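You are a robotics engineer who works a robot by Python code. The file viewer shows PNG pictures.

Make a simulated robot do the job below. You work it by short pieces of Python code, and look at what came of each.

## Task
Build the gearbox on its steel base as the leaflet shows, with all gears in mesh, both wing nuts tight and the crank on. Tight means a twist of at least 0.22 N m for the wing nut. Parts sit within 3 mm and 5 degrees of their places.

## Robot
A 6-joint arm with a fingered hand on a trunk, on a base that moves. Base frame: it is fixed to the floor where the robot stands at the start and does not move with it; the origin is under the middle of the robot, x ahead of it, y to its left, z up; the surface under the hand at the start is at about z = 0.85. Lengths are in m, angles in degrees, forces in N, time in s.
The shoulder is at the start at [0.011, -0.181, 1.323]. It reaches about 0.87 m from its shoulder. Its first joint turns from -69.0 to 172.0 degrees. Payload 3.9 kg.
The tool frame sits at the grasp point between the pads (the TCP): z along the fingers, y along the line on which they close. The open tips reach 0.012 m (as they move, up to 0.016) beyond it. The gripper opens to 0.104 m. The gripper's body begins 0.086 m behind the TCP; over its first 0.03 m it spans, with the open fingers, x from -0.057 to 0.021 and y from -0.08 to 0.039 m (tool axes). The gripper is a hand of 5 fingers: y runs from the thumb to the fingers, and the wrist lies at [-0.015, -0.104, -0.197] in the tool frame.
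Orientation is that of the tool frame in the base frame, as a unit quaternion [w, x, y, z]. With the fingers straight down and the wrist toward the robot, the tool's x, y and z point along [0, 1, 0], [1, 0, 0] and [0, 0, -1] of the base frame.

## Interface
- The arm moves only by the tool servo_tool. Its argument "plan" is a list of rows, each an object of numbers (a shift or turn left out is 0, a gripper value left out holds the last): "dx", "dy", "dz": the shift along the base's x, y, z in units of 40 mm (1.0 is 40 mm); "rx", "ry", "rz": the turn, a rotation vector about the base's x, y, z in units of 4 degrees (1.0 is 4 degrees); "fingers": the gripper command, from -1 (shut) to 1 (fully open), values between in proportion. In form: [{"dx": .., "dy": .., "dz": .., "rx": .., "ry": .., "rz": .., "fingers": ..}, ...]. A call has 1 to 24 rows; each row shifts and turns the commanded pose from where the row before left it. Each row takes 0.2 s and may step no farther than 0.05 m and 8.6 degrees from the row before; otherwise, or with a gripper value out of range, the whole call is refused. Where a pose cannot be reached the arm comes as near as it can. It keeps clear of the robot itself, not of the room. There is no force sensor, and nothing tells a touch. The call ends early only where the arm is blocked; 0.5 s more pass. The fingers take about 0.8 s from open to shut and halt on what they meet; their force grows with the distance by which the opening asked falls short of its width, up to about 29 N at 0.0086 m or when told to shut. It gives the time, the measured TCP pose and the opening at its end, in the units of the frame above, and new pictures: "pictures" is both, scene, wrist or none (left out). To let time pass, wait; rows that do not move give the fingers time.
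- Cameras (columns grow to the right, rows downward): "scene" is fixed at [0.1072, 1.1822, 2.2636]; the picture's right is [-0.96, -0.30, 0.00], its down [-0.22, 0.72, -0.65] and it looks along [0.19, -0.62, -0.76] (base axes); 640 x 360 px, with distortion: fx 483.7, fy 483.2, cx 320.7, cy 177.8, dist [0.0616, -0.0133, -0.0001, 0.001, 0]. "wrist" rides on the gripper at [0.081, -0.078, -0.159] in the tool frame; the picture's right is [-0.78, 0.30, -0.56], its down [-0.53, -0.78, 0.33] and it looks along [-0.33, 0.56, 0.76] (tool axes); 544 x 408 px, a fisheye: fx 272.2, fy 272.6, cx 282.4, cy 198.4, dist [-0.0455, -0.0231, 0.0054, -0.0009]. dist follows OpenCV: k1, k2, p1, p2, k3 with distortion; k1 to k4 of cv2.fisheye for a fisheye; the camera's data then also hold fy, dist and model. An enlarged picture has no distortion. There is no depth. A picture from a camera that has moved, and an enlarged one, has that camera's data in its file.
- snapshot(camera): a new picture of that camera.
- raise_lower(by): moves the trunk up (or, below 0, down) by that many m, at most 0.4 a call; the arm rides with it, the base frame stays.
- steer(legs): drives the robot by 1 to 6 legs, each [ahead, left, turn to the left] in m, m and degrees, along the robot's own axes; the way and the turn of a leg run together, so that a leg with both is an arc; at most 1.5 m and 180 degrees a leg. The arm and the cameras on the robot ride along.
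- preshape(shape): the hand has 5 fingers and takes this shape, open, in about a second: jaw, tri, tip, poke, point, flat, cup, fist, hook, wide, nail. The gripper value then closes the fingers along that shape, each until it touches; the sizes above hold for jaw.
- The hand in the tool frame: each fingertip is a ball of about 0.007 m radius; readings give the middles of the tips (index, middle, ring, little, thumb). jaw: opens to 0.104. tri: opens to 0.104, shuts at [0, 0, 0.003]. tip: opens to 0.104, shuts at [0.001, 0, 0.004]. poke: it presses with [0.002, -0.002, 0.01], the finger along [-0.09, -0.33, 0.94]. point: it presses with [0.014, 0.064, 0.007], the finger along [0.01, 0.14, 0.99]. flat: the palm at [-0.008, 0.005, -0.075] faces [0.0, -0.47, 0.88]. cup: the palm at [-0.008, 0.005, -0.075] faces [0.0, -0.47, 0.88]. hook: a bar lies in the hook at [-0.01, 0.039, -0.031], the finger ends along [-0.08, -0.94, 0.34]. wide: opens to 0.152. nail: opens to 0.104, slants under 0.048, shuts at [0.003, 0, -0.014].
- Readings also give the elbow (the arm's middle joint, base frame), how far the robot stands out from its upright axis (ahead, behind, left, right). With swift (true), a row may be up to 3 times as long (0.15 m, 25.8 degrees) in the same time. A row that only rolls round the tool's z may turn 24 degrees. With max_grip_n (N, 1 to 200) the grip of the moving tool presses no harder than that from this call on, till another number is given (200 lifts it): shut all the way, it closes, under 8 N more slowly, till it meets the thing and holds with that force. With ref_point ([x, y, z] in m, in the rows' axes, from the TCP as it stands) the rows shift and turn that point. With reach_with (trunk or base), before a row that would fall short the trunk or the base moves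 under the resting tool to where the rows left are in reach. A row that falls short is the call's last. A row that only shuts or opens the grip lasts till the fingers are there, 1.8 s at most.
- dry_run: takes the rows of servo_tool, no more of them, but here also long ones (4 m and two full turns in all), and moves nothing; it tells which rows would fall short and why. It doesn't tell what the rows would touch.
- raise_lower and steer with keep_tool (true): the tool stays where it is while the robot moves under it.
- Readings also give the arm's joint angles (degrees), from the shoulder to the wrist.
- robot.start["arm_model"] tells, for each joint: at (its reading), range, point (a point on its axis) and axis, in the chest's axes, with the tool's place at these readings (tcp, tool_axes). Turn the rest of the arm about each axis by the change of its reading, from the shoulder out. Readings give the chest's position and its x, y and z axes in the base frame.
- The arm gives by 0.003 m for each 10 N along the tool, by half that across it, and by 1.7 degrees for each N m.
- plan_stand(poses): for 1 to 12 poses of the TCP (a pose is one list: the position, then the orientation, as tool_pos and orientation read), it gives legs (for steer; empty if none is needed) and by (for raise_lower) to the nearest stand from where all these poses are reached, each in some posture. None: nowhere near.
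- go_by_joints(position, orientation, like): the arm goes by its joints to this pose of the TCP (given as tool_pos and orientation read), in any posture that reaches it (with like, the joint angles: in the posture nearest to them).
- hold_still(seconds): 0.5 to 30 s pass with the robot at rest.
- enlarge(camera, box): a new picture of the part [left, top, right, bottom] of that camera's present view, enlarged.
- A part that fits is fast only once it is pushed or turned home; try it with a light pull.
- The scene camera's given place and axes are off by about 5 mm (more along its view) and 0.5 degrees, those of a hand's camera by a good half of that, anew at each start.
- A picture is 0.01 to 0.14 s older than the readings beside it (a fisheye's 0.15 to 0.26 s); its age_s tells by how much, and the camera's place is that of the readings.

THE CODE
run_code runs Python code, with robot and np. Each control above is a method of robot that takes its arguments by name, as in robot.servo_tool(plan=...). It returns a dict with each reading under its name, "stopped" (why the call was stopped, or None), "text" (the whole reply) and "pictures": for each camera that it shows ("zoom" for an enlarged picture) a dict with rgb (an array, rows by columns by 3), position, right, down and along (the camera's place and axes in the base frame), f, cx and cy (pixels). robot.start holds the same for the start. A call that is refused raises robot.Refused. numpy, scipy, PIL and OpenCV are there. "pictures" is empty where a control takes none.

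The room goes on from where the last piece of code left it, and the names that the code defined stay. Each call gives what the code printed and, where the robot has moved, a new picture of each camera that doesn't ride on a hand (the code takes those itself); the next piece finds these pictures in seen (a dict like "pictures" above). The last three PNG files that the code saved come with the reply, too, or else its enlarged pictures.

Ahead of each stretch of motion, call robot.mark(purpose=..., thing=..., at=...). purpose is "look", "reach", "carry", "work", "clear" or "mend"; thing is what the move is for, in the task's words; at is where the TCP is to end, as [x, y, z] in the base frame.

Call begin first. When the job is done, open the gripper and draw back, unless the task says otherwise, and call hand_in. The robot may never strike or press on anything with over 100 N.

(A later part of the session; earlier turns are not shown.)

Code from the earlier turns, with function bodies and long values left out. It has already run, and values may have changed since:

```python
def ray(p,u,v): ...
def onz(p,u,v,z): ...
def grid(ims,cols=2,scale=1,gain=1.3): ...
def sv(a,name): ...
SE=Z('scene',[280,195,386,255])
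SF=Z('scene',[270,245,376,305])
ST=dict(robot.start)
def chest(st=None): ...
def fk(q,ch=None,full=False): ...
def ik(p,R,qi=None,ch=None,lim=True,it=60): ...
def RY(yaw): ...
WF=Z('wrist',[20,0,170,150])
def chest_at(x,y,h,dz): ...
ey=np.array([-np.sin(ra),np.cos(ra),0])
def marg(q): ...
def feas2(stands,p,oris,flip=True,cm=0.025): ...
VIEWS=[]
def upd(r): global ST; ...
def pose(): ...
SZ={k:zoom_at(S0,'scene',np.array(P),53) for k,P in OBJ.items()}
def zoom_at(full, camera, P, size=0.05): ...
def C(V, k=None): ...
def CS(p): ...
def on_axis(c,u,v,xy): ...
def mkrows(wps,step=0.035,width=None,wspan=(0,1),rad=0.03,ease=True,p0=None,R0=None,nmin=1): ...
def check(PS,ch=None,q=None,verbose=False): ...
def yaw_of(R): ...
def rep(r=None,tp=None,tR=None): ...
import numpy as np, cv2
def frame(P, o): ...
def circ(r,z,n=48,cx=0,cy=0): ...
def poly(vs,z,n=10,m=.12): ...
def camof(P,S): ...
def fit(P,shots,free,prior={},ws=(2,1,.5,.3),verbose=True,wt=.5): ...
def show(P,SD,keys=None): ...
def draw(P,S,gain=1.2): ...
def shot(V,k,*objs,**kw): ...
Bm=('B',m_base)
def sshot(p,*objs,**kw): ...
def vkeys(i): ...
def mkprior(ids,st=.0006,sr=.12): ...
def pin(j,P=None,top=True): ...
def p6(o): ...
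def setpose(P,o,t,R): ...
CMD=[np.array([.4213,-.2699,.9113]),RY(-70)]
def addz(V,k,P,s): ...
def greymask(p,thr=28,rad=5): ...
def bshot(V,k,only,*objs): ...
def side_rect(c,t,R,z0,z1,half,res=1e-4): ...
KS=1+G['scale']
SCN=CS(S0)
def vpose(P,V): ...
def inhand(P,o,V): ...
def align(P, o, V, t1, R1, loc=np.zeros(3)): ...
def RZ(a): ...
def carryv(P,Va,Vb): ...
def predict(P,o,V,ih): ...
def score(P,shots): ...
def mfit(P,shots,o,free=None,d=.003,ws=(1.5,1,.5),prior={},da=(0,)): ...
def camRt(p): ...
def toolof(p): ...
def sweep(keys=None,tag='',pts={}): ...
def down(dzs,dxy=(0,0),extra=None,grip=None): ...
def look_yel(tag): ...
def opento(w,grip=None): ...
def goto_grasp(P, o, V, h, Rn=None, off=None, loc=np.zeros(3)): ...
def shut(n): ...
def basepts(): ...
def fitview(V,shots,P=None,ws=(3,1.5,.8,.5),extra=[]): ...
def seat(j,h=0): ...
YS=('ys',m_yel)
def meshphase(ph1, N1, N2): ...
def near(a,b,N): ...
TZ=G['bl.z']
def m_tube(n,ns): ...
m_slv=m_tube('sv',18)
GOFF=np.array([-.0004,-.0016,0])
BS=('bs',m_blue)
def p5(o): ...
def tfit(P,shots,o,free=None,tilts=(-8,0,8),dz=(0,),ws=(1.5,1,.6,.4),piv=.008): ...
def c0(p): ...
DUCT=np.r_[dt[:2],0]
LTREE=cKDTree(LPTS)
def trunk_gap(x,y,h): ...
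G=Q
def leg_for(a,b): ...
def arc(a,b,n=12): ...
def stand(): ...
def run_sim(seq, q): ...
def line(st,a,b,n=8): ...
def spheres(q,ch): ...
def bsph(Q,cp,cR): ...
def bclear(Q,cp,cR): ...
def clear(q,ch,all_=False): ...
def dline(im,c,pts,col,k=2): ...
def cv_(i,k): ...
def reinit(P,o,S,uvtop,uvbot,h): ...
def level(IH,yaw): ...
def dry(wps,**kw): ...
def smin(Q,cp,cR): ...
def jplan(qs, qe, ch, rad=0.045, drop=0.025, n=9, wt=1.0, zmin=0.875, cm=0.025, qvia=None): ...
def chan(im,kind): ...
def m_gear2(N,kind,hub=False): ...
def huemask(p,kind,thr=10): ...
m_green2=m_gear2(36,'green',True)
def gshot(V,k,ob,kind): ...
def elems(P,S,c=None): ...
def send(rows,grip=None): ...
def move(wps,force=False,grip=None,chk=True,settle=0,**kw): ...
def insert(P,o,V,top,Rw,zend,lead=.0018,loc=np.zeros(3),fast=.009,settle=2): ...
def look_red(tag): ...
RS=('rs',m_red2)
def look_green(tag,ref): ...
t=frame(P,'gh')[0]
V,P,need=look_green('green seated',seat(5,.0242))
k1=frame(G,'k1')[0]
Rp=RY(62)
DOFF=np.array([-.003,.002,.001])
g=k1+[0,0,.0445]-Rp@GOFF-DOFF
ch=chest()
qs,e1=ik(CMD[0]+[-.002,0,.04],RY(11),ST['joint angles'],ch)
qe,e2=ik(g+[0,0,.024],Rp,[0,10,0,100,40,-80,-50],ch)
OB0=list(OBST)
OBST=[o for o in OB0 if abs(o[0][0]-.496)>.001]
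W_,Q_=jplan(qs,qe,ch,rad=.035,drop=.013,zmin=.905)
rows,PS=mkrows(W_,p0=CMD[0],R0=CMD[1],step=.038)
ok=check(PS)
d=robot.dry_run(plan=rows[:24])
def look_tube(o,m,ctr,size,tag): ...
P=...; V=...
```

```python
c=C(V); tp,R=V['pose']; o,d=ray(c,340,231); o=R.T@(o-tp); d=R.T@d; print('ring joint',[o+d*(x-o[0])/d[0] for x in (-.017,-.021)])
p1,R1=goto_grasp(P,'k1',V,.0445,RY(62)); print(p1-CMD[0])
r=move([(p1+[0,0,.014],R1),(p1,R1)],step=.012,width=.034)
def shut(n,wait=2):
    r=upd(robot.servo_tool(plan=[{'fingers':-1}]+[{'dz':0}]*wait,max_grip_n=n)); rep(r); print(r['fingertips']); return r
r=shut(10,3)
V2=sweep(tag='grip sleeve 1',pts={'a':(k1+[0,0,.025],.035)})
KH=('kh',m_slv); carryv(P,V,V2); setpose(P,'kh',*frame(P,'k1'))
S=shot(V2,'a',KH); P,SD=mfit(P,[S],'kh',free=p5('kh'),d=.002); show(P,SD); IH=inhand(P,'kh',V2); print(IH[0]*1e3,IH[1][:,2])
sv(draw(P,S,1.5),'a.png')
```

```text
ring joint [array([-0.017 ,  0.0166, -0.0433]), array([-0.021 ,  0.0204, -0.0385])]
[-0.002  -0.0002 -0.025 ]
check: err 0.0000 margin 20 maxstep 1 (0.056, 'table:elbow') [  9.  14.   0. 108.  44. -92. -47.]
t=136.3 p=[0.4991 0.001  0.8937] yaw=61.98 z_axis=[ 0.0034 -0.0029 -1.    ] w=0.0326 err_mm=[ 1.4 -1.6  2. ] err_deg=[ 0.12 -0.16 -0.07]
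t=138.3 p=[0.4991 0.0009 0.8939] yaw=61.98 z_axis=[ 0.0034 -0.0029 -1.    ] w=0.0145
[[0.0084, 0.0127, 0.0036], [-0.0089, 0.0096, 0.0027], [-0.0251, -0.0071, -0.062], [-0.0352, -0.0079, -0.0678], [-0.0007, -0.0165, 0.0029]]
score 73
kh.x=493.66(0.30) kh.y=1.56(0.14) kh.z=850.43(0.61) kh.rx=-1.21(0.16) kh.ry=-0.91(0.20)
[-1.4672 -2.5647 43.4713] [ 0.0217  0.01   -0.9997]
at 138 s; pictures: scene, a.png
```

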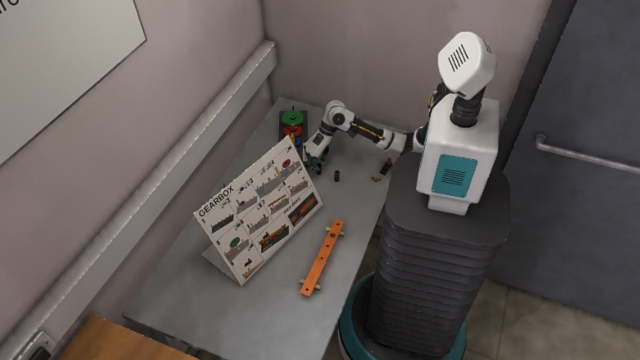

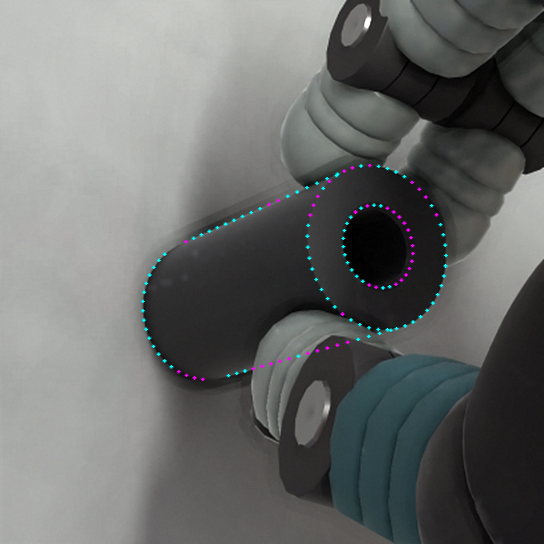

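```python
Rt=level(IH,60); DOFF=np.array([-.001,.001,.001]); tgt=pin(1)+[0,0,.007]-Rt@IH[0]-DOFF; print(tgt)
robot.mark(purpose='carry',thing='black sleeve',at=[float(x) for x in tgt-[0,0,.072]])
r=move([(CMD[0]+[.004,-.001,.05],CMD[1]),([.565,-.012,.99],Rt),(tgt+[-.004,0,.004],Rt),(tgt,Rt)],step=.028,settle=2)
V=sweep(tag='sleeve over pin1',pts=dict(basepts(),a=(pose()[0]-[0,0,.02],.035),bl=(seat(3,.012),.04),rs=(seat(4,.025),.048)))
print(V['z'].keys())
sv(grid([V['full']]+[V['z'][k] for k in ('a','p1','label','yel','bl') if k in V['z']],3,.7),'a.png')
```

```text
[ 0.6119 -0.0202  0.9806]
check: err 0.0000 margin 14 maxstep 7 (0.056, 'table:elbow') [ 34.  15.   0.  88.  47. -98. -46.]
t=141.6 p=[ 0.6119 -0.021   0.982 ] yaw=59.84 z_axis=[-0.0146  0.0226 -0.9996] w=0.0131 err_mm=[-0.  -0.8  1.4] err_deg=[ 0.17  0.05 -0.16]
dict_keys(['p1', 'label', 'w3', 'w4', 'yel', 'a', 'bl', 'rs'])
at 142 s; pictures: scene, a.png
```

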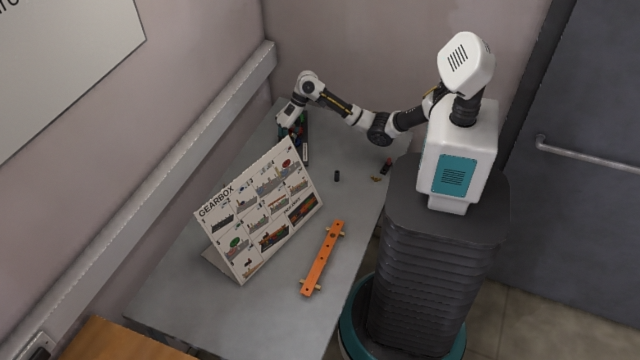

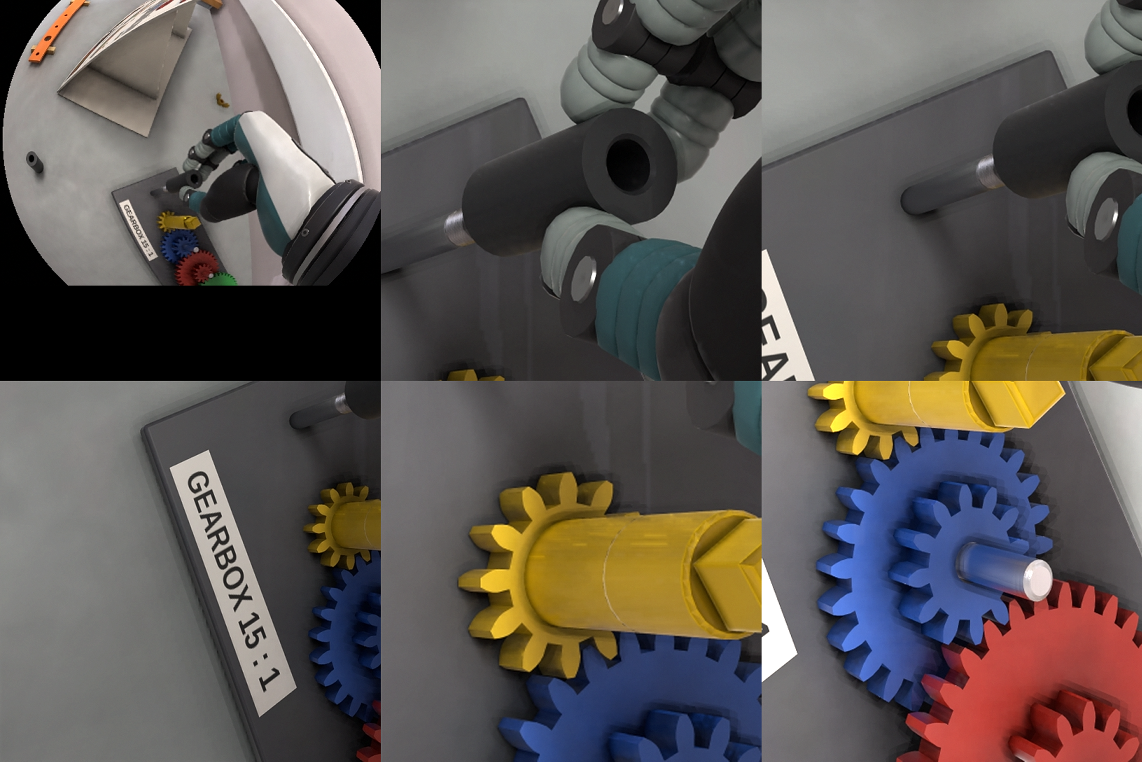

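```python
P=fitview(V,[bshot(V,'label',['label']),bshot(V,'p1',['p1']),bshot(V,'bl',['t3'])],ws=(4,2.5,1.5,.8,.5))
setpose(P,'bs',seat(3),RZ(G['bs.a'])); S1=shot(V,'bl',BS); P,SD=mfit(P,[S1],'bs',free=['bs.x','bs.y','bs.z','bs.a'],d=.0005,da=(0,-3,3)); print('blue off',(frame(P,'bs')[0]-seat(3))*1e3,np.degrees(P['bs.a']))
setpose(P,'ys',seat(2),RZ(np.radians(112))); S0_=shot(V,'yel',YS); P,SD=mfit(P,[S0_],'ys',free=['ys.x','ys.y','ys.z','ys.a'],d=.0005,da=(0,-5,5)); print('yel off',(frame(P,'ys')[0]-seat(2))*1e3,np.degrees(P['ys.a']))
predict(P,'kh',V,IH); S2=shot(V,'a',KH); P,SD=tfit(P,[S2],'kh',tilts=(-3,0,3),piv=.04); show(P,SD); print('offset',(frame(P,'kh')[0]-pin(1))*1e3,'inhand',inhand(P,'kh',V)[0]*1e3)
sv(grid([draw(P,S2,1.5)],1,gain=1),'a.png')
```

```text
fit: 64/0.09 18/0.19 2/1.61
v43.0=1.59(0.33) v43.1=1.88(0.24) v43.2=0.70(0.56) v43.3=0.02(0.13) v43.4=-0.01(0.14) v43.5=-0.02(0.11)
true-cmd [0.6497 1.7012 1.5281]
score 195
blue off [ 0.     -0.1999 -0.8125] 21.235155130541624
score 100
yel off [-0.0716  0.1908  0.0203] 113.66921466730655
score 74 [104]
kh.x=610.71(0.27) kh.y=-20.29(0.13) kh.z=938.91(0.54) kh.rx=0.41(0.16) kh.ry=1.42(0.21)
offset [0.4089 0.9943 7.7964] inhand [-0.4405 -2.9678 43.2217]
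at 142 s; pictures: a.png
```

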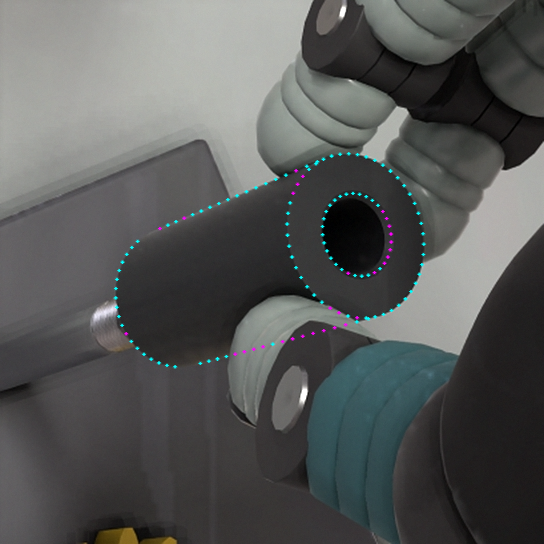

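```python
IH=inhand(P,'kh',V); DOFF=vpose(P,V)[0]-CMD[0]; G['bs.a']=P['bs.a']; G['ys.a']=P['ys.a']
r=insert(P,'kh',V,pin(1),RZ(P['kh.a']),G['B.z']+.0015,fast=.011,settle=1)
V=sweep(tag='sleeve 1 down',pts=dict(a=(pose()[0]-[0,0,.015],.045)))
sv(grid([V['full'],V['z']['a']],2,gain=1.2),'a.png')
```

```text
t=145.0 p=[ 0.6106 -0.0208  0.9099] yaw=59.87 z_axis=[ 0.0119  0.0134 -0.9998] w=0.012 err_mm=[0.2 0.1 3. ] err_deg=[ 0.06 -0.05 -0.14]
at 145 s; pictures: scene, a.png
```

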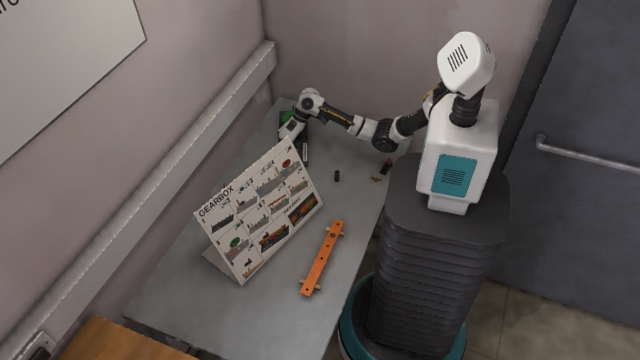

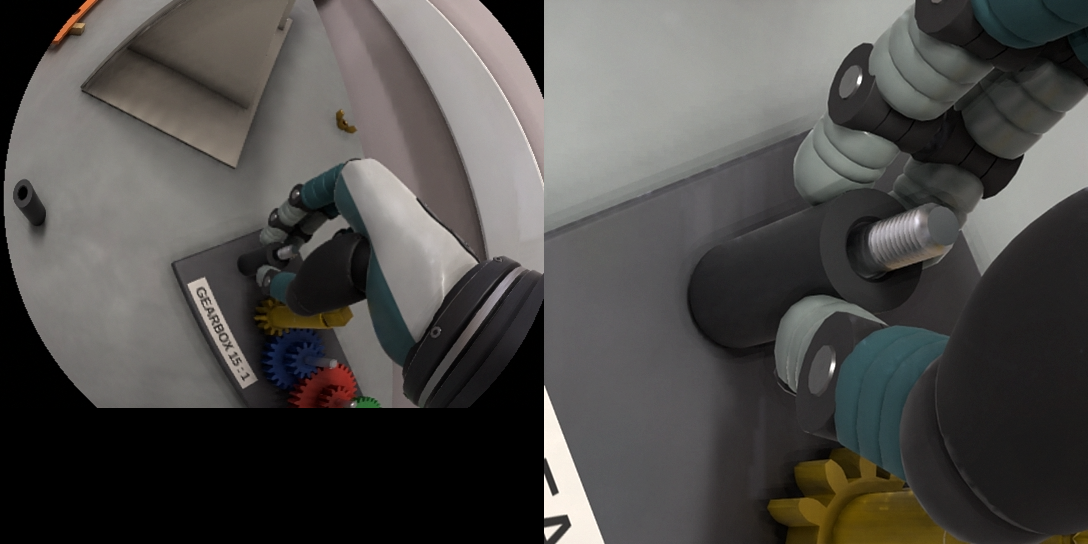

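```python
robot.mark(purpose='clear',thing='black sleeve',at=[.608,-.02,.953])
r=opento(.034); rep(r)
k2=frame(G,'k2')[0]; Rp=RY(60); DOFF=np.array([-.001,.002,.0015]); g=k2+[0,0,.0445]-Rp@GOFF-DOFF
robot.mark(purpose='reach',thing='second black sleeve',at=[float(x) for x in g])
r=move([(CMD[0]+[-.001,0,.052],RY(60)),([.48,.005,.945],Rp),(g+[0,0,.024],Rp)],step=.035,width=.04,rad=.015,settle=2)
V,P=look_tube('k2',m_slv,k2+[0,0,.025],.035,'over sleeve 2')
p1,R1=goto_grasp(P,'k2',V,.0445,RY(60)); print(p1-CMD[0])
if np.linalg.norm((p1-CMD[0])[:2])<.006:
    r=move([(p1+[0,0,.014],R1),(p1,R1)],step=.012,width=.034)
    r=shut(10,3)
    V2=sweep(tag='grip sleeve 2',pts={'a':(k2+[0,0,.025],.035)})
    carryv(P,V,V2); setpose(P,'kh',*frame(P,'k2'))
    S=shot(V2,'a',KH); P,SD=mfit(P,[S],'kh',free=p5('kh'),d=.002); show(P,SD); IH=inhand(P,'kh',V2); print(IH[0]*1e3,IH[1][:,2])
    sv(draw(P,S,1.5),'b.png')
```

```text
t=146.6 p=[ 0.6101 -0.0204  0.9098] yaw=59.87 z_axis=[ 0.0099  0.0139 -0.9999] w=0.0342
check: err 0.0000 margin 17 maxstep 8 (0.056, 'leaf:hand') [ -4.  16.   0. 127.  44. -93. -38.]
t=149.8 p=[0.4216 0.0154 0.9166] yaw=59.87 z_axis=[ 0.0035  0.0053 -1.    ] w=0.0383 err_mm=[-0.3  0.7  0.3] err_deg=[ 0.3  -0.2  -0.13]
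score 83
k2.x=422.25(0.26) k2.y=15.01(0.07) k2.z=849.37(0.45)
in tool [-2.0176 -1.2028 68.4071]
[ 0.0018 -0.0001 -0.0239]
check: err 0.0000 margin 17 maxstep 2 (0.082, 'leaf:hand') [ -5.  14.   0. 123.  42. -91. -42.]
t=151.0 p=[0.4238 0.0141 0.8917] yaw=59.98 z_axis=[ 0.0004 -0.0063 -1.    ] w=0.035 err_mm=[ 0.1 -0.5 -0.7] err_deg=[-0.02 -0.23 -0.06]
t=153.0 p=[0.4238 0.014  0.8918] yaw=59.98 z_axis=[ 0.0004 -0.0063 -1.    ] w=0.014
[[0.0089, 0.0142, 0.0036], [-0.0083, 0.0083, 0.003], [-0.0242, -0.0074, -0.06], [-0.0358, -0.0083, -0.0663], [0.0006, -0.0149, 0.0028]]
score 53
kh.x=419.37(0.32) kh.y=15.55(0.13) kh.z=852.76(0.64) kh.rx=-2.70(0.15) kh.ry=-1.96(0.21)
[ 1.2104 -2.5651 41.5132] [ 0.0534  0.0194 -0.9984]
at 153 s; pictures: scene, a.png, b.png
```

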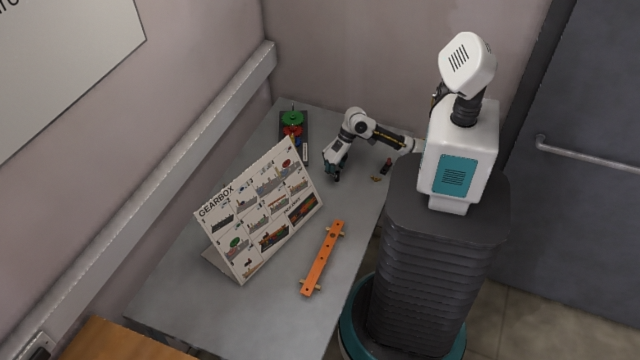

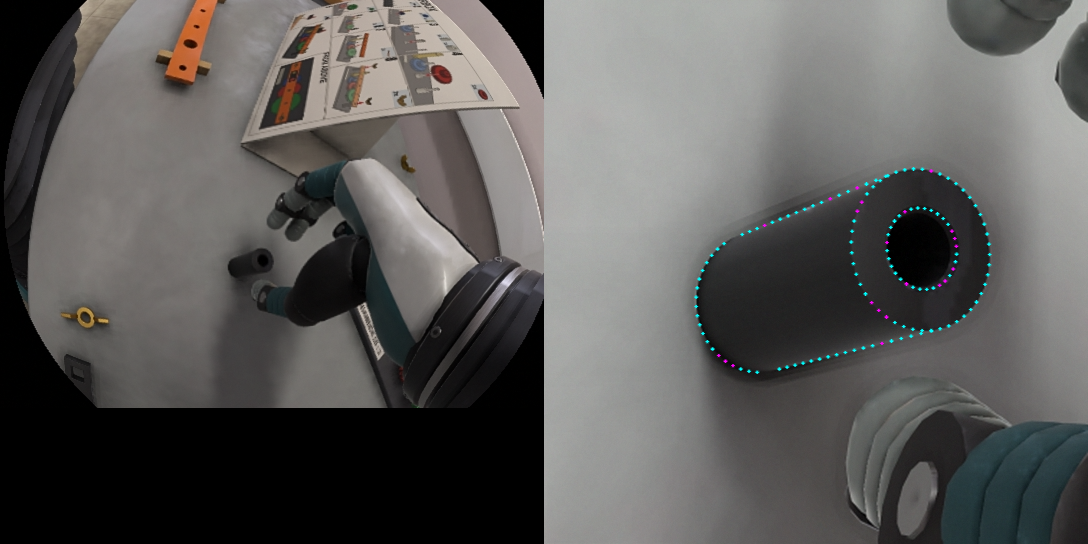

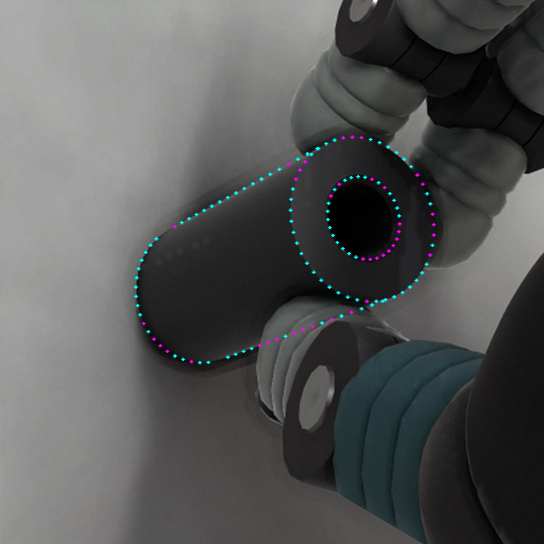

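```python
addz(V2,'nut1',[.276,-.027,.86],.03); addz(V2,'br',[.357,.25,.868],.05); VNUT=V2; PNUT=dict(P)
Rt=level(IH,-15); DOFF=np.array([.0005,.0,.001]); tgt=pin(6)+[0,0,.007]-Rt@IH[0]-DOFF; print(tgt); ch=chest()
qs,e1=ik(CMD[0]+[.002,-.002,.025],CMD[1],ST['joint angles'],ch); qe,e2=ik(tgt+[-.008,.002,.005],Rt,[40,30,0,50,25,-60,0],ch); print(np.round(qe),e2)
OBST=[o for o in OB0 if o[0][0]>.5]+[((.678,-.22),.048,.91),((.659,-.162),.04,.9)]
W_,Q_=jplan(qs,qe,ch,rad=.02,drop=.043,zmin=.87,wt=1.5); W_=W_+[(tgt,Rt)]; print(np.array([np.r_[p,yaw_of(R)] for p,R in W_]))
rows,PS=mkrows(W_,p0=CMD[0],R0=CMD[1],step=.034); ok=check(PS); d=robot.dry_run(plan=rows[:24]); print(len(rows),d['text'])
if ok and 'would fall short' not in d['text']:
    robot.mark(purpose='carry',thing='second black sleeve',at=[float(x) for x in tgt-[0,0,.07]])
    r=move(W_,step=.034,settle=2)
    V=sweep(tag='sleeve over pin6',pts=dict(basepts(),a=(pose()[0]-[0,0,.02],.035),gs=(seat(5,.035),.055),rs=(seat(4,.025),.048)))
    print(V['z'].keys())
    sv(grid([V['full']]+[V['z'][k] for k in ('a','p6','gs','rs','label') if k in V['z']],3,.7),'a.png')
```

```text
[ 0.6985 -0.2812  0.9785]
[ 42.  29.   0.  61.  22. -67.   5.] 1.6599063248966522e-06
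plan: cost 1.8 tilt 3 smin 0.071 clear 0.056 marg 18
[[  0.4257   0.0126   0.9174  60.0392]
 [  0.4618  -0.0131   0.9249  51.9426]
 [  0.4958  -0.0434   0.933   43.6925]
 [  0.5284  -0.0759   0.9418  35.3888]
 [  0.5594  -0.11     0.951   27.0444]
 [  0.5891  -0.1447   0.9604  18.6798]
 [  0.6173  -0.1804   0.9705  10.325 ]
 [  0.6439  -0.2143   0.98     2.1078]
 [  0.6682  -0.2509   0.9912  -6.103 ]
 [  0.6905  -0.2792   0.9835 -15.    ]
 [  0.6985  -0.2812   0.9785 -15.    ]]
check: err 0.0000 margin 19 maxstep 8 (0.054, 'wall:hand') [ 44.  28.   0.  56.  21. -65.   4.]
16 every row is in reach
fingertips at the last pose, as now bent (base frame): [[0.714, -0.277, 0.977], [0.704, -0.292, 0.977], [0.683, -0.306, 1.038], [0.679, -0.317, 1.044], [0.684, -0.277, 0.977]]
check: err 0.0000 margin 19 maxstep 8 (0.054, 'wall:hand') [ 44.  28.   0.  56.  21. -65.   4.]
t=157.4 p=[ 0.6993 -0.2815  0.9792] yaw=-14.95 z_axis=[ 0.0306  0.0487 -0.9983] w=0.0088 err_mm=[ 0.8 -0.3  0.7] err_deg=[0.12 0.11 0.05]
dict_keys(['w3', 'w4', 'p5', 'p6', 'yel', 'a', 'gs', 'rs'])
at 157 s; pictures: scene, a.png
```

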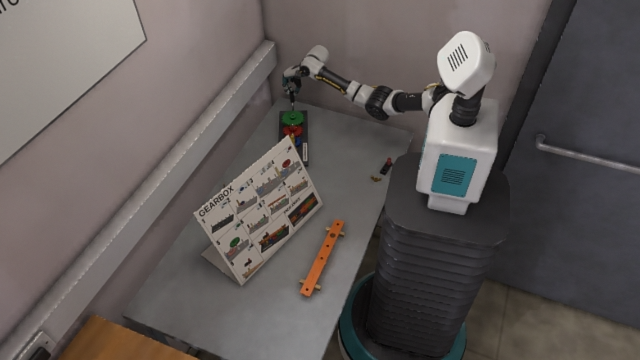

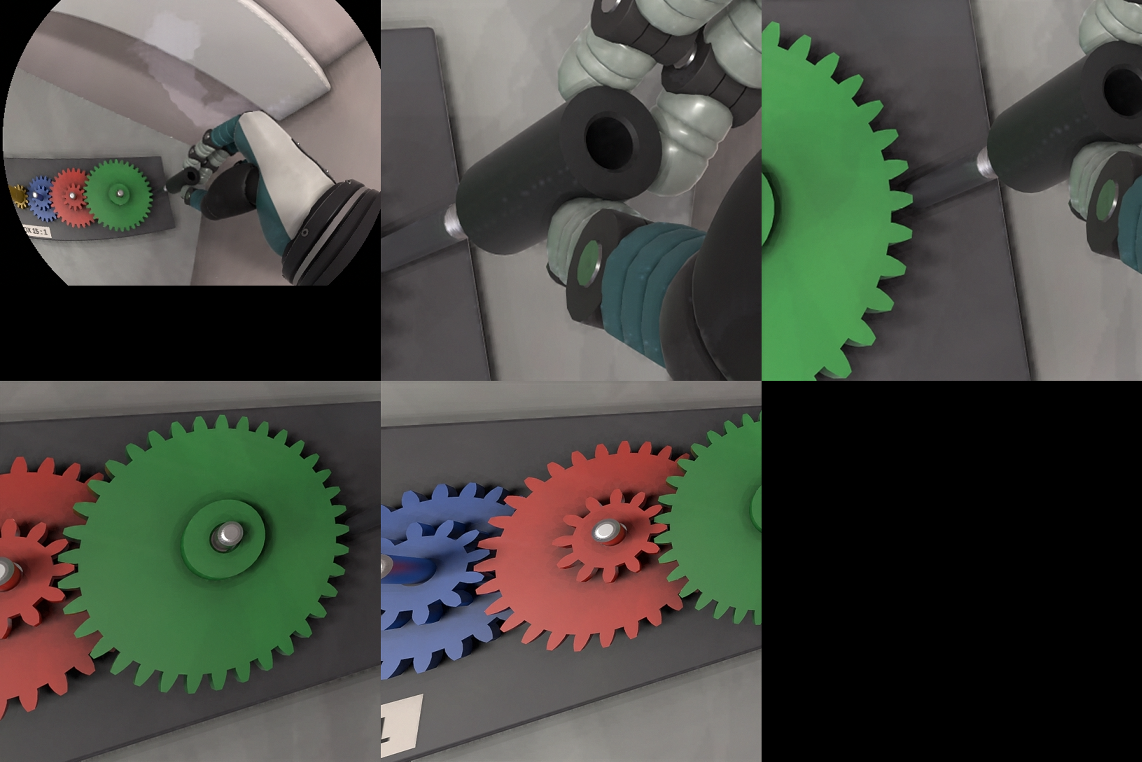

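```python
GS=('gs',m_green2); setpose(G,'gs',seat(5,.0242),RZ(G['gs.a'])); setpose(G,'rs',seat(4,.0122),RZ(G['rs.a']))
def fitgears(V,extra=[],ws=(3,2,1.2,.7,.4)):
    sh=[gshot(V,'gs',GS,'green'),gshot(V,'rs',RS,'red')]+extra; P=dict(G); tp=V['pose'][0]
    for i in range(3): P['v%s.%d'%(V['id'],i)]=float((CMD[0]+DOFF-tp)[i])
    pr=mkprior([V['id']],.002,.15); fr=vkeys(V['id'])
    for o in ('gs','rs'):
        fr+=[o+'.'+k for k in 'xya']
        for k in 'xy': pr[o+'.'+k]=(G[o+'.'+k],.00025)
    P,SD=fit(P,sh,fr,pr,ws=ws); show(P,SD); print('true-cmd',(vpose(P,V)[0]-CMD[0])*1e3); return P
P=fitgears(V,[bshot(V,'p6',['p6']),bshot(V,'gs',['t5'])])
predict(P,'kh',V,IH); S2=shot(V,'a',KH); reinit(P,'kh',S2,((611-381)/.7,142/.7),((503-381)/.7,203/.7),.0473)
P,SD=tfit(P,[S2],'kh',tilts=(-3,0,3),piv=.04,ws=(2,1.2,.6,.4)); show(P,SD); print('offset',(frame(P,'kh')[0]-pin(6))*1e3,'inhand',inhand(P,'kh',V)[0]*1e3)
s=zoom_at(SCN,'scene',pin(6)+[0,0,.02],.05); S3=sshot(s,KH)
P,SD=fit(P,[S2,S3],p5('kh'),{'kh.rx':(0,.3),'kh.ry':(0,.3)},ws=(1,.6,.4)); show(P,SD); print('offset',(frame(P,'kh')[0]-pin(6))*1e3)
im=draw(P,sshot(s,KH,Bm),1.5)
sv(grid([draw(P,S2,1.5),cv2.resize(im[50:330,190:450],None,fx=2,fy=2,interpolation=cv2.INTER_CUBIC)],2,gain=1),'a.png')
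```

```text
fit: 378/0.06 311/0.10 16/0.22 5/0.12
v47.0=0.96(0.21) v47.1=-1.67(0.21) v47.2=-1.40(0.27) v47.3=-0.07(0.11) v47.4=-0.02(0.12) v47.5=-0.05(0.10) gs.x=678.15(0.12) gs.y=-219.70(0.14) gs.a=104.92(0.10) rs.x=658.70(0.18) rs.y=-162.26(0.16) rs.a=-79.30(0.12)
true-cmd [ 2.0377 -0.1955  0.3679]
score 81 [101]
kh.x=698.83(0.16) kh.y=-279.12(0.23) kh.z=935.17(0.57) kh.rx=-1.56(0.20) kh.ry=2.25(0.17)
offset [ 0.6504 -1.7254  4.0568] inhand [-0.7209 -3.0538 43.7201]
fit: 90/0.16 49/0.28
kh.x=698.88(0.11) kh.y=-279.23(0.16) kh.z=934.88(0.33) kh.rx=-1.51(0.17) kh.ry=2.32(0.15)
offset [ 0.7101 -1.8349  3.7644]
at 157 s; pictures: a.png
```

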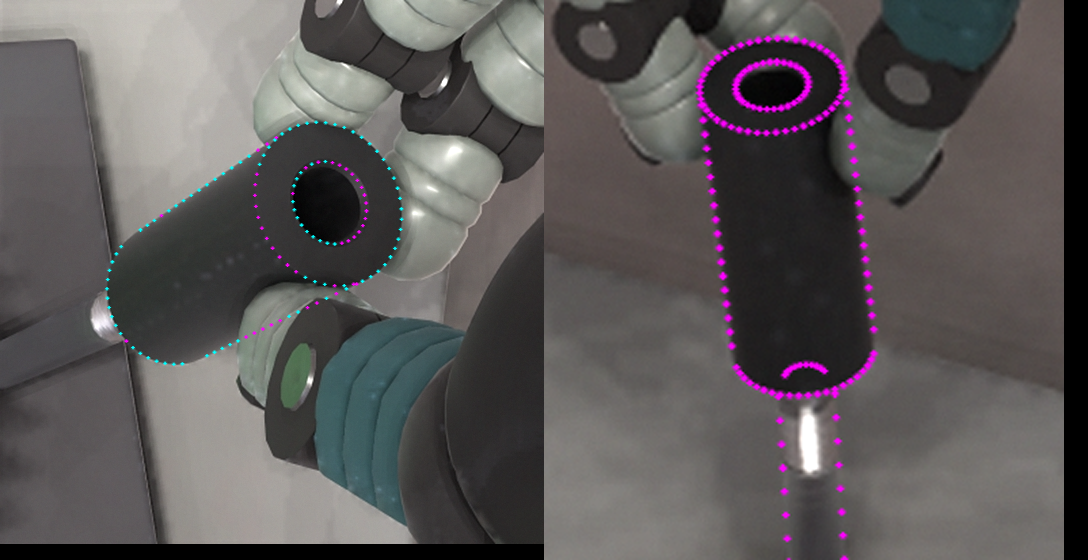

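```python
IH=inhand(P,'kh',V); DOFF=vpose(P,V)[0]-CMD[0]; G['gs.a']=P['gs.a']; G['rs.a']=P['rs.a']
r=insert(P,'kh',V,pin(6),RZ(P['kh.a']),G['B.z']+.006,fast=.011,settle=1)
V=sweep(tag='sleeve 2 down',pts=dict(a=(pose()[0]-[0,0,.015],.045)))
sv(grid([V['full'],V['z']['a']],2,gain=1.2),'a.png')
sv(grid([VNUT['z']['nut1'],VNUT['z']['br'],VIEWS[1]['z']['br']],3,gain=1.1),'b.png')
```

```text
t=160.8 p=[ 0.6968 -0.2803  0.9146] yaw=-14.88 z_axis=[ 0.075   0.0728 -0.9945] w=0.0087 err_mm=[0.8 0.2 1.3] err_deg=[-0.   -0.13  0.08]
at 161 s; pictures: scene, a.png, b.png
```

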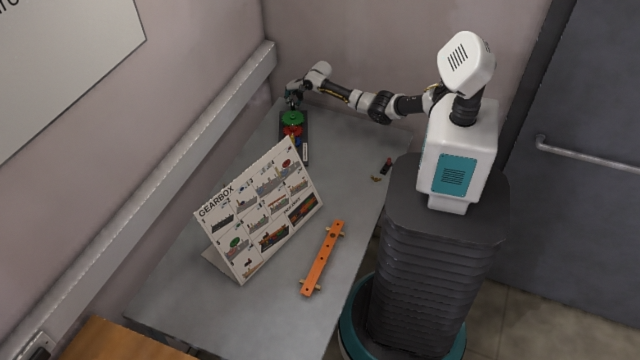

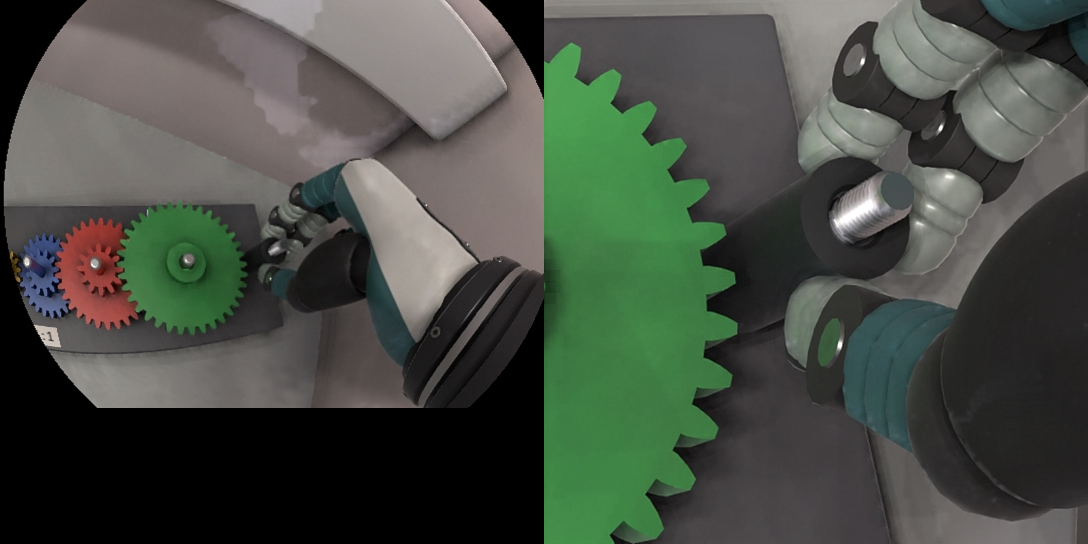

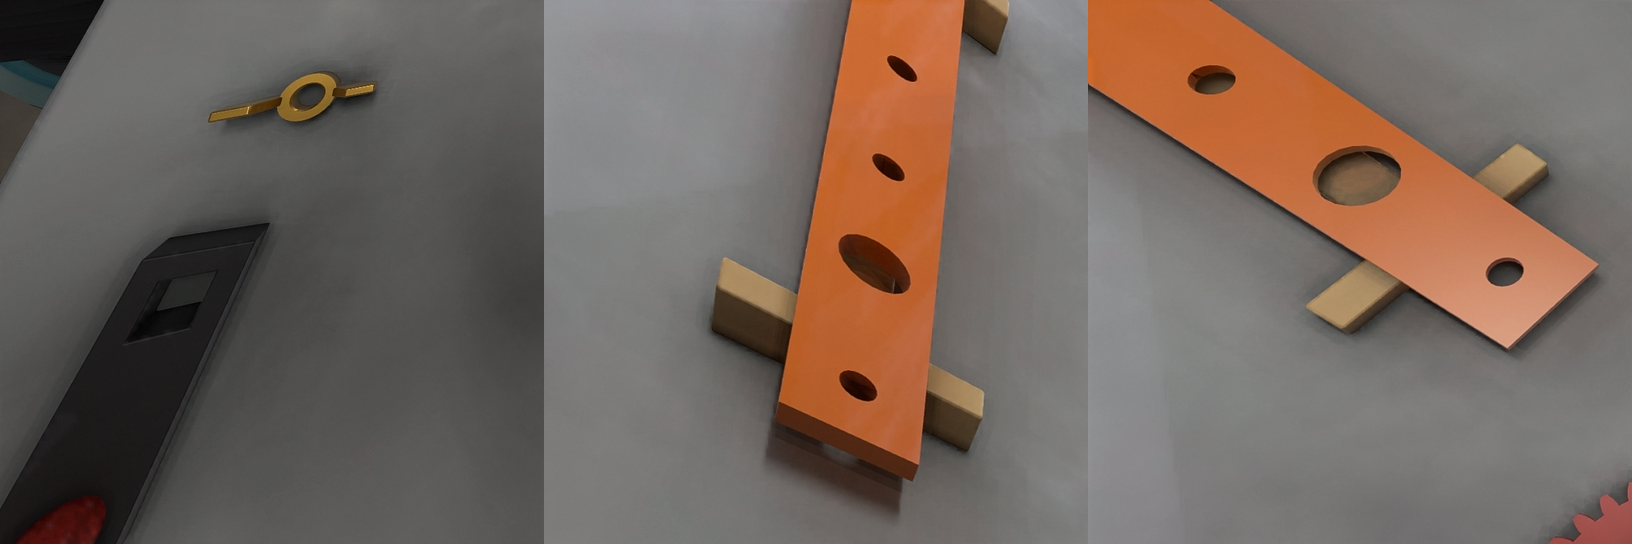

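```python
G.update({'b0':-.064,'b1':.232,'bw':.0165,'bt':.006,'brh':.0046,'brb':.0096})
def m_br(P,cl):
    t=P['bt']; w=P['bw']; E=[]
    g=poly([(P['b0'],-w),(P['b1'],-w),(P['b1'],w),(P['b0'],w)],t,8,.1)
    xs=np.linspace(P['b0']+.003,P['b1']-.003,70)
    for sg in (1,-1):
        X=np.c_[xs,np.full(70,sg*w),np.full(70,t if sg*cl[1]<w else 0)]; E.append(dict(name='side%d'%sg,g=(X,np.tile([0,sg,0.],(70,1))),kind='org',pol=1,thr=5,inside=(45,256)))
    ys=np.linspace(-w*.8,w*.8,10)
    for x,sg in ((P['b0'],-1),(P['b1'],1)):
        X=np.c_[np.full(10,x),ys,np.full(10,t if sg*(cl[0]-x)<0 else 0)]; E.append(dict(name='end%d'%sg,g=(X,np.tile([sg,0,0.],(10,1))),kind='org',pol=1,thr=5,inside=(45,256)))
    for j in (1,2,3,4,6): E.append(dict(name='h%d'%j,g=circ(P['brb'] if j==2 else P['brh'],t,36 if j==2 else 20,P['s%d'%j]),kind='org',pol=-1,thr=4))
    return E
BR=('br',m_br); h1=onz(CS(SE),349,175,.8675); h6=onz(CS(SF),224,264,.8675); h2=onz(CS(SE),318,240,.8675); d=h6-h1; print(h1,h2,h6,np.linalg.norm(d))
G.update({'br.x':h2[0],'br.y':h2[1],'br.z':.8615,'br.a':np.arctan2(d[1],d[0])})
Pq=dict(G); Pq.update({k:v for k,v in PNUT.items() if k.startswith('v%d.'%VNUT['id'])})
SBR=[sshot(SE,BR),sshot(SF,BR),sshot(SZ['br'],BR),shot(1,'br',BR),shot(0,WF,BR)]
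Q,SD=fit(Pq,SBR,['br.x','br.y','br.z','br.a','b0','b1','bw','bt','brh','brb'],ws=(3,2,1,.6)); show(Q,SD)
for k in SD: G[k]=Q[k]
sv(grid([draw(G,SBR[1]),draw(G,SBR[3])],2,gain=1),'a.png')
SCm=(G['b0']+G['b1'])/2+.0015; t,R=frame(G,'br'); BG=t+KS*R@[SCm,0,G['bt']/2]; print('grip',BG,SCm,np.degrees(G['br.a']))
yb=np.degrees(G['br.a'])+90
st4=[(round(trunk_gap(0,y,h)-g_,3),y,h,dz) for g_ in (.02,.05) for y in (-.04,0,.04,.08,.12,.16,.2) for h in (30,40,50,60,70,80,90) for dz in (0,.03)]
ok=True;Qs=[];cs=[]
for z in (.868,.93):
    o_,Qq,c=feas2(st4,[BG[0],BG[1],z],[(yb,)],cm=.02); ok=ok&o_[:,0]; Qs.append(Qq[:,0]); cs.append(c[:,0])
for h in (30,40,50,60,70,80,90):
    ii=sorted([i for i in range(len(st4)) if ok[i] and st4[i][2]==h],key=lambda i:-min(marg(Qs[0][i]),marg(Qs[1][i]))+100*st4[i][3])[:3]
    for i in ii: print(st4[i],np.round(Qs[0][i]),np.round(Qs[1][i]),round(min(cs[0][i],cs[1][i]),3))
```

```text
[0.3557 0.2256 0.8675] [0.3602 0.275  0.8675] [0.3804 0.4953 0.8675] 0.27076794899773
fit: 136/0.09 136/0.07 143/0.15 119/0.15 27/0.16
br.x=360.11(0.06) br.y=276.98(0.09) br.z=869.21(0.80) br.a=84.82(0.04) b0=-67.50(0.25) b1=238.14(0.52) bw=16.94(0.08) bt=0.75(0.82) brh=4.56(0.09) brb=9.67(0.09)
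grip [0.3681 0.3646 0.8696] 0.0868215611453389 84.81517700683425
(0.012, 0, 50, 0.03) [  57.  -11.    0.   18.   27.  -92. -118.] [  47.  -12.    0.   48.   27. -111. -108.] 0.089
(0.008, 0.2, 70, 0) [ -8.  40.   0. 114.  78. -98. -83.] [ -9.  53.   0. 122.  90. -92. -75.] 0.072
(0.038, 0.2, 70, 0) [-10.  36.   0. 118.  74. -99. -81.] [ -9.  48.   0. 127.  86. -95. -71.] 0.055
(0.008, 0.2, 70, 0.03) [ -8.  36.   0. 109.  73. -99. -88.] [ -8.  46.   0. 118.  84. -95. -79.] 0.089
(0.007, 0.12, 80, 0) [ -7.  45.   0. 108.  82. -90. -80.] [ -8.  58.   0. 116.  93. -85. -73.] 0.052
(0.037, 0.12, 80, 0) [ -8.  41.   0. 113.  78. -92. -76.] [ -8.  53.   0. 121.  88. -87. -68.] 0.032
(0.01, 0.16, 80, 0.03) [-16.  48.   0. 110.  83. -82. -83.] [-20.  65.   0. 119.  95. -72. -77.] 0.069
(-0.006, 0.08, 90, 0) [-18.  63.   0. 105.  97. -71. -81.] [-30.  91.   0. 111. 122. -50. -86.] 0.053
(-0.009, 0.04, 90, 0) [ -5.  52.   0.  98.  89. -83. -81.] [ -8.  66.   0. 106. 100. -77. -75.] 0.059
(-0.006, 0.08, 90, 0.03) [-15.  55.   0. 101.  91. -75. -84.] [-22.  73.   0. 109. 105. -63. -80.] 0.07
at 161 s; pictures: a.png
```

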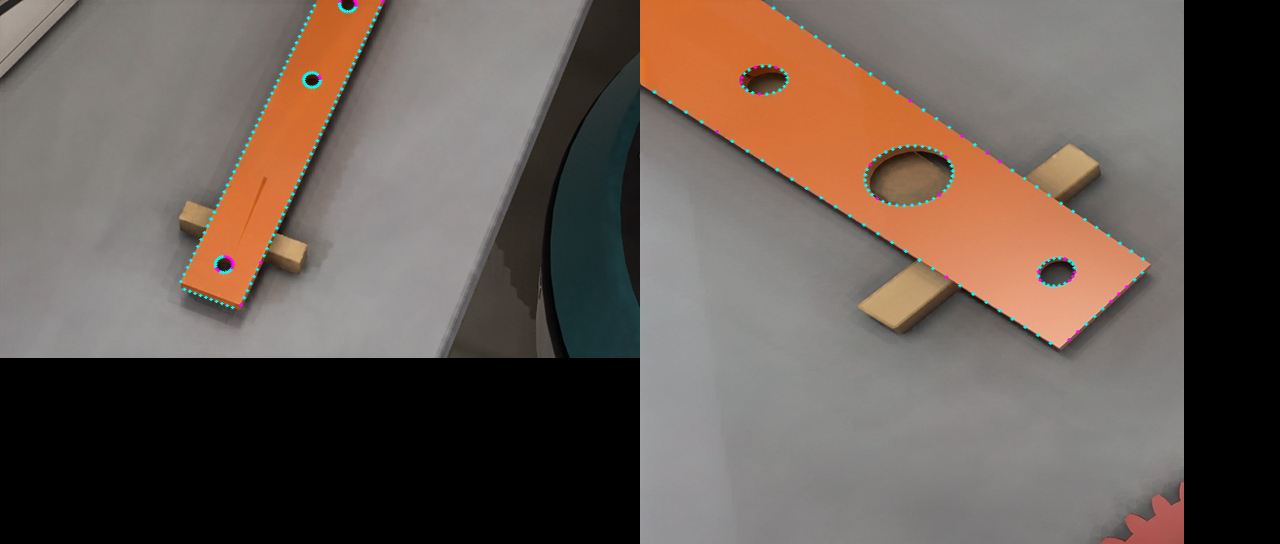

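```python
def m_br(P,cl):
    t=P['bt']; w=P['bw']; E=[]
    xs=np.linspace(P['b0']+.003,P['b1']-.003,70)
    for sg in (1,-1): E.append(dict(name='side%d'%sg,g=(np.c_[xs,np.full(70,sg*w),np.full(70,t)],np.tile([0,sg,0.],(70,1))),kind='org',pol=1,thr=5,inside=(45,256)))
    ys=np.linspace(-w*.8,w*.8,10)
    for x,sg in ((P['b0'],-1),(P['b1'],1)): E.append(dict(name='end%d'%sg,g=(np.c_[np.full(10,x),ys,np.full(10,t)],np.tile([sg,0,0.],(10,1))),kind='org',pol=1,thr=4,inside=(45,256)))
    for j in (1,2,3,4,6): E.append(dict(name='h%d'%j,g=circ(P['brb'] if j==2 else P['brh'],t,36 if j==2 else 20,P['s%d'%j]),kind='org',pol=-1,thr=4))
    return E
BR=('br',m_br); G.update({'bt':.006,'br.z':.8639,'b1':.2355})
SBR=[sshot(SE,BR),sshot(SF,BR),sshot(SZ['br'],BR),shot(1,'br',BR),shot(0,WF,BR)]
Q,SD=fit(G,SBR,['br.x','br.y','br.z','br.a','b0','b1','bw','brh','brb'],ws=(1,.6)); show(Q,SD); G=Q
cN=camof(Pq,shot(VNUT,'br')); A1,_=on_axis(cN,374,465,onz(cN,374,465,.87)[:2]); print('thickness',.87-on_axis(cN,371,480,A1[:2])[0][2])
SCm=(G['b0']+G['b1'])/2+.002; t,R=frame(G,'br'); BG=t+KS*R@[SCm,0,G['bt']/2]; yb=np.degrees(G['br.a'])+90; print(BG,yb)
BARX=np.linspace(-.155,.155,15)
def barclr(p,R,ch):
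    X=p+np.outer(BARX,R[:,0])+R[:,2]*.004
    dl=LTREE.query(X)[0].min()-.018; L=(X-ch[0])@ch[1]
    q=np.abs(L[:,:2]-[-.017,0])-[.185-.07,.163-.07]; dt=(np.linalg.norm(np.maximum(q,0),axis=1)+np.minimum(q.max(1),0)-.07).min()-.018
    return min(dl,dt,((X-DUCT)@ey).min()-.018)
res=[];F_=(.05,.2,6,0)
for E_ in [(.01,.2,70,0),(.0,.16,72,0),(.01,.22,66,0)]:
    chE=chest_at(*E_); qg,e=ik(BG+[0,0,.004],RY(yb),[-8,40,0,114,78,-98,-83],chE); print(E_,np.round(qg),e,trunk_gap(*E_[:3]))
    for x in (.3,.33,.36):
      for y in (.36,.42,.48):
        for z in (.92,.97,1.02):
          for yaw in (175,150,125,100,75):
            q,e=ik(np.array([x,y,z]),RY(yaw),qg,chE,it=25)
            if e>1e-3 or marg(q)<4 or q[5]>-30: continue
            c=9
            for s in arc(E_,F_,10):
                ch=chest_at(*s); p,R=fk(q,ch); c=min(c,barclr(p,R,ch),clear(q,ch)[0])
            res.append((round(c,3),E_,(x,y,z,yaw),np.round(q),p.round(3),round(yaw_of(R))))
for r_ in sorted(res,key=lambda r:-r[0])[:14]: print(r_)
```

```text
fit: 129/0.11 132/0.09 153/0.15 125/0.16 37/0.08
br.x=360.10(0.06) br.y=276.98(0.09) br.z=863.83(0.17) br.a=84.82(0.04) b0=-67.64(0.20) b1=235.79(0.42) bw=16.98(0.06) brh=4.55(0.09) brb=9.67(0.09)
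thickness 0.004925486831441006
[0.368  0.3638 0.8669] 174.82397971044418
(0.01, 0.2, 70, 0) [ -9.  41.   0. 115.  79. -97. -83.] 5.60208199510468e-08 0.04837079463863267
(0.0, 0.16, 72, 0) [  -2.   37.    0.  109.   76. -101.  -83.] 9.430399987509896e-06 0.055615139796520385
(0.01, 0.22, 66, 0) [  -6.   36.    0.  115.   76. -103.  -85.] 9.189422225694886e-07 0.04941950273819426
(np.float64(0.013), (0.01, 0.22, 66, 0), (0.3, 0.36, 0.97, 175), array([  -7.,   44.,    0.,  137.,   86., -102.,  -62.]), array([0.316, 0.019, 0.97 ]), 115)
(0.013, (0.01, 0.22, 66, 0), (0.33, 0.36, 1.02, 175), array([ -4.,  64.,   0., 137., 102., -89., -62.]), array([ 0.331, -0.007,  1.02 ]), 115)
(np.float64(0.004), (0.01, 0.2, 70, 0), (0.3, 0.36, 0.97, 175), array([-10.,  50.,   0., 137.,  88., -94., -61.]), array([0.321, 0.009, 0.97 ]), 111)
(0.003, (0.01, 0.22, 66, 0), (0.36, 0.36, 1.02, 175), array([ -4.,  68.,   0., 132., 106., -87., -67.]), array([ 0.346, -0.033,  1.02 ]), 115)
(np.float64(0.0), (0.01, 0.22, 66, 0), (0.33, 0.36, 0.97, 175), array([ -7.,  51.,   0., 133.,  91., -97., -66.]), array([ 0.331, -0.007,  0.97 ]), 115)
(np.float64(-0.004), (0.0, 0.16, 72, 0), (0.3, 0.36, 1.02, 175), array([  1.,  53.,   0., 135.,  96., -97., -54.]), array([0.355, 0.007, 1.02 ]), 109)
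(np.float64(-0.007), (0.0, 0.16, 72, 0), (0.33, 0.36, 1.02, 175), array([  1.,  59.,   0., 130., 100., -93., -60.]), array([ 0.367, -0.02 ,  1.02 ]), 109)
(np.float64(-0.008), (0.01, 0.2, 70, 0), (0.33, 0.36, 0.97, 175), array([-10.,  58.,   0., 133.,  94., -88., -65.]), array([ 0.334, -0.017,  0.97 ]), 111)
(-0.008, (0.01, 0.2, 70, 0), (0.33, 0.36, 1.02, 175), array([ -8.,  73.,   0., 136., 105., -78., -63.]), array([ 0.334, -0.017,  1.02 ]), 111)
(np.float64(-0.008), (0.0, 0.16, 72, 0), (0.3, 0.36, 0.97, 175), array([  -3.,   43.,    0.,  131.,   86., -101.,  -61.]), array([0.355, 0.007, 0.97 ]), 109)
(np.float64(-0.008), (0.0, 0.16, 72, 0), (0.3, 0.42, 0.97, 75), array([ -8.,  -8.,   0., 139.,  -4., -95.,  -8.]), array([0.41 , 0.032, 0.97 ]), 9)
(np.float64(-0.009), (0.01, 0.2, 70, 0), (0.3, 0.36, 0.92, 175), array([ -11.,   38.,    0.,  131.,   78., -100.,  -69.]), array([0.321, 0.009, 0.92 ]), 111)
(np.float64(-0.009), (0.01, 0.2, 70, 0), (0.3, 0.42, 1.02, 150), array([ -1.,  46.,   0., 140.,  80., -91., -33.]), array([0.375, 0.036, 1.02 ]), 86)
(np.float64(-0.009), (0.01, 0.2, 70, 0), (0.36, 0.36, 0.92, 150), array([-26.,  70.,   0., 129.,  88., -56., -55.]), array([ 0.347, -0.044,  0.92 ]), 86)
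at 161 s; pictures: none, as the robot has not moved
```

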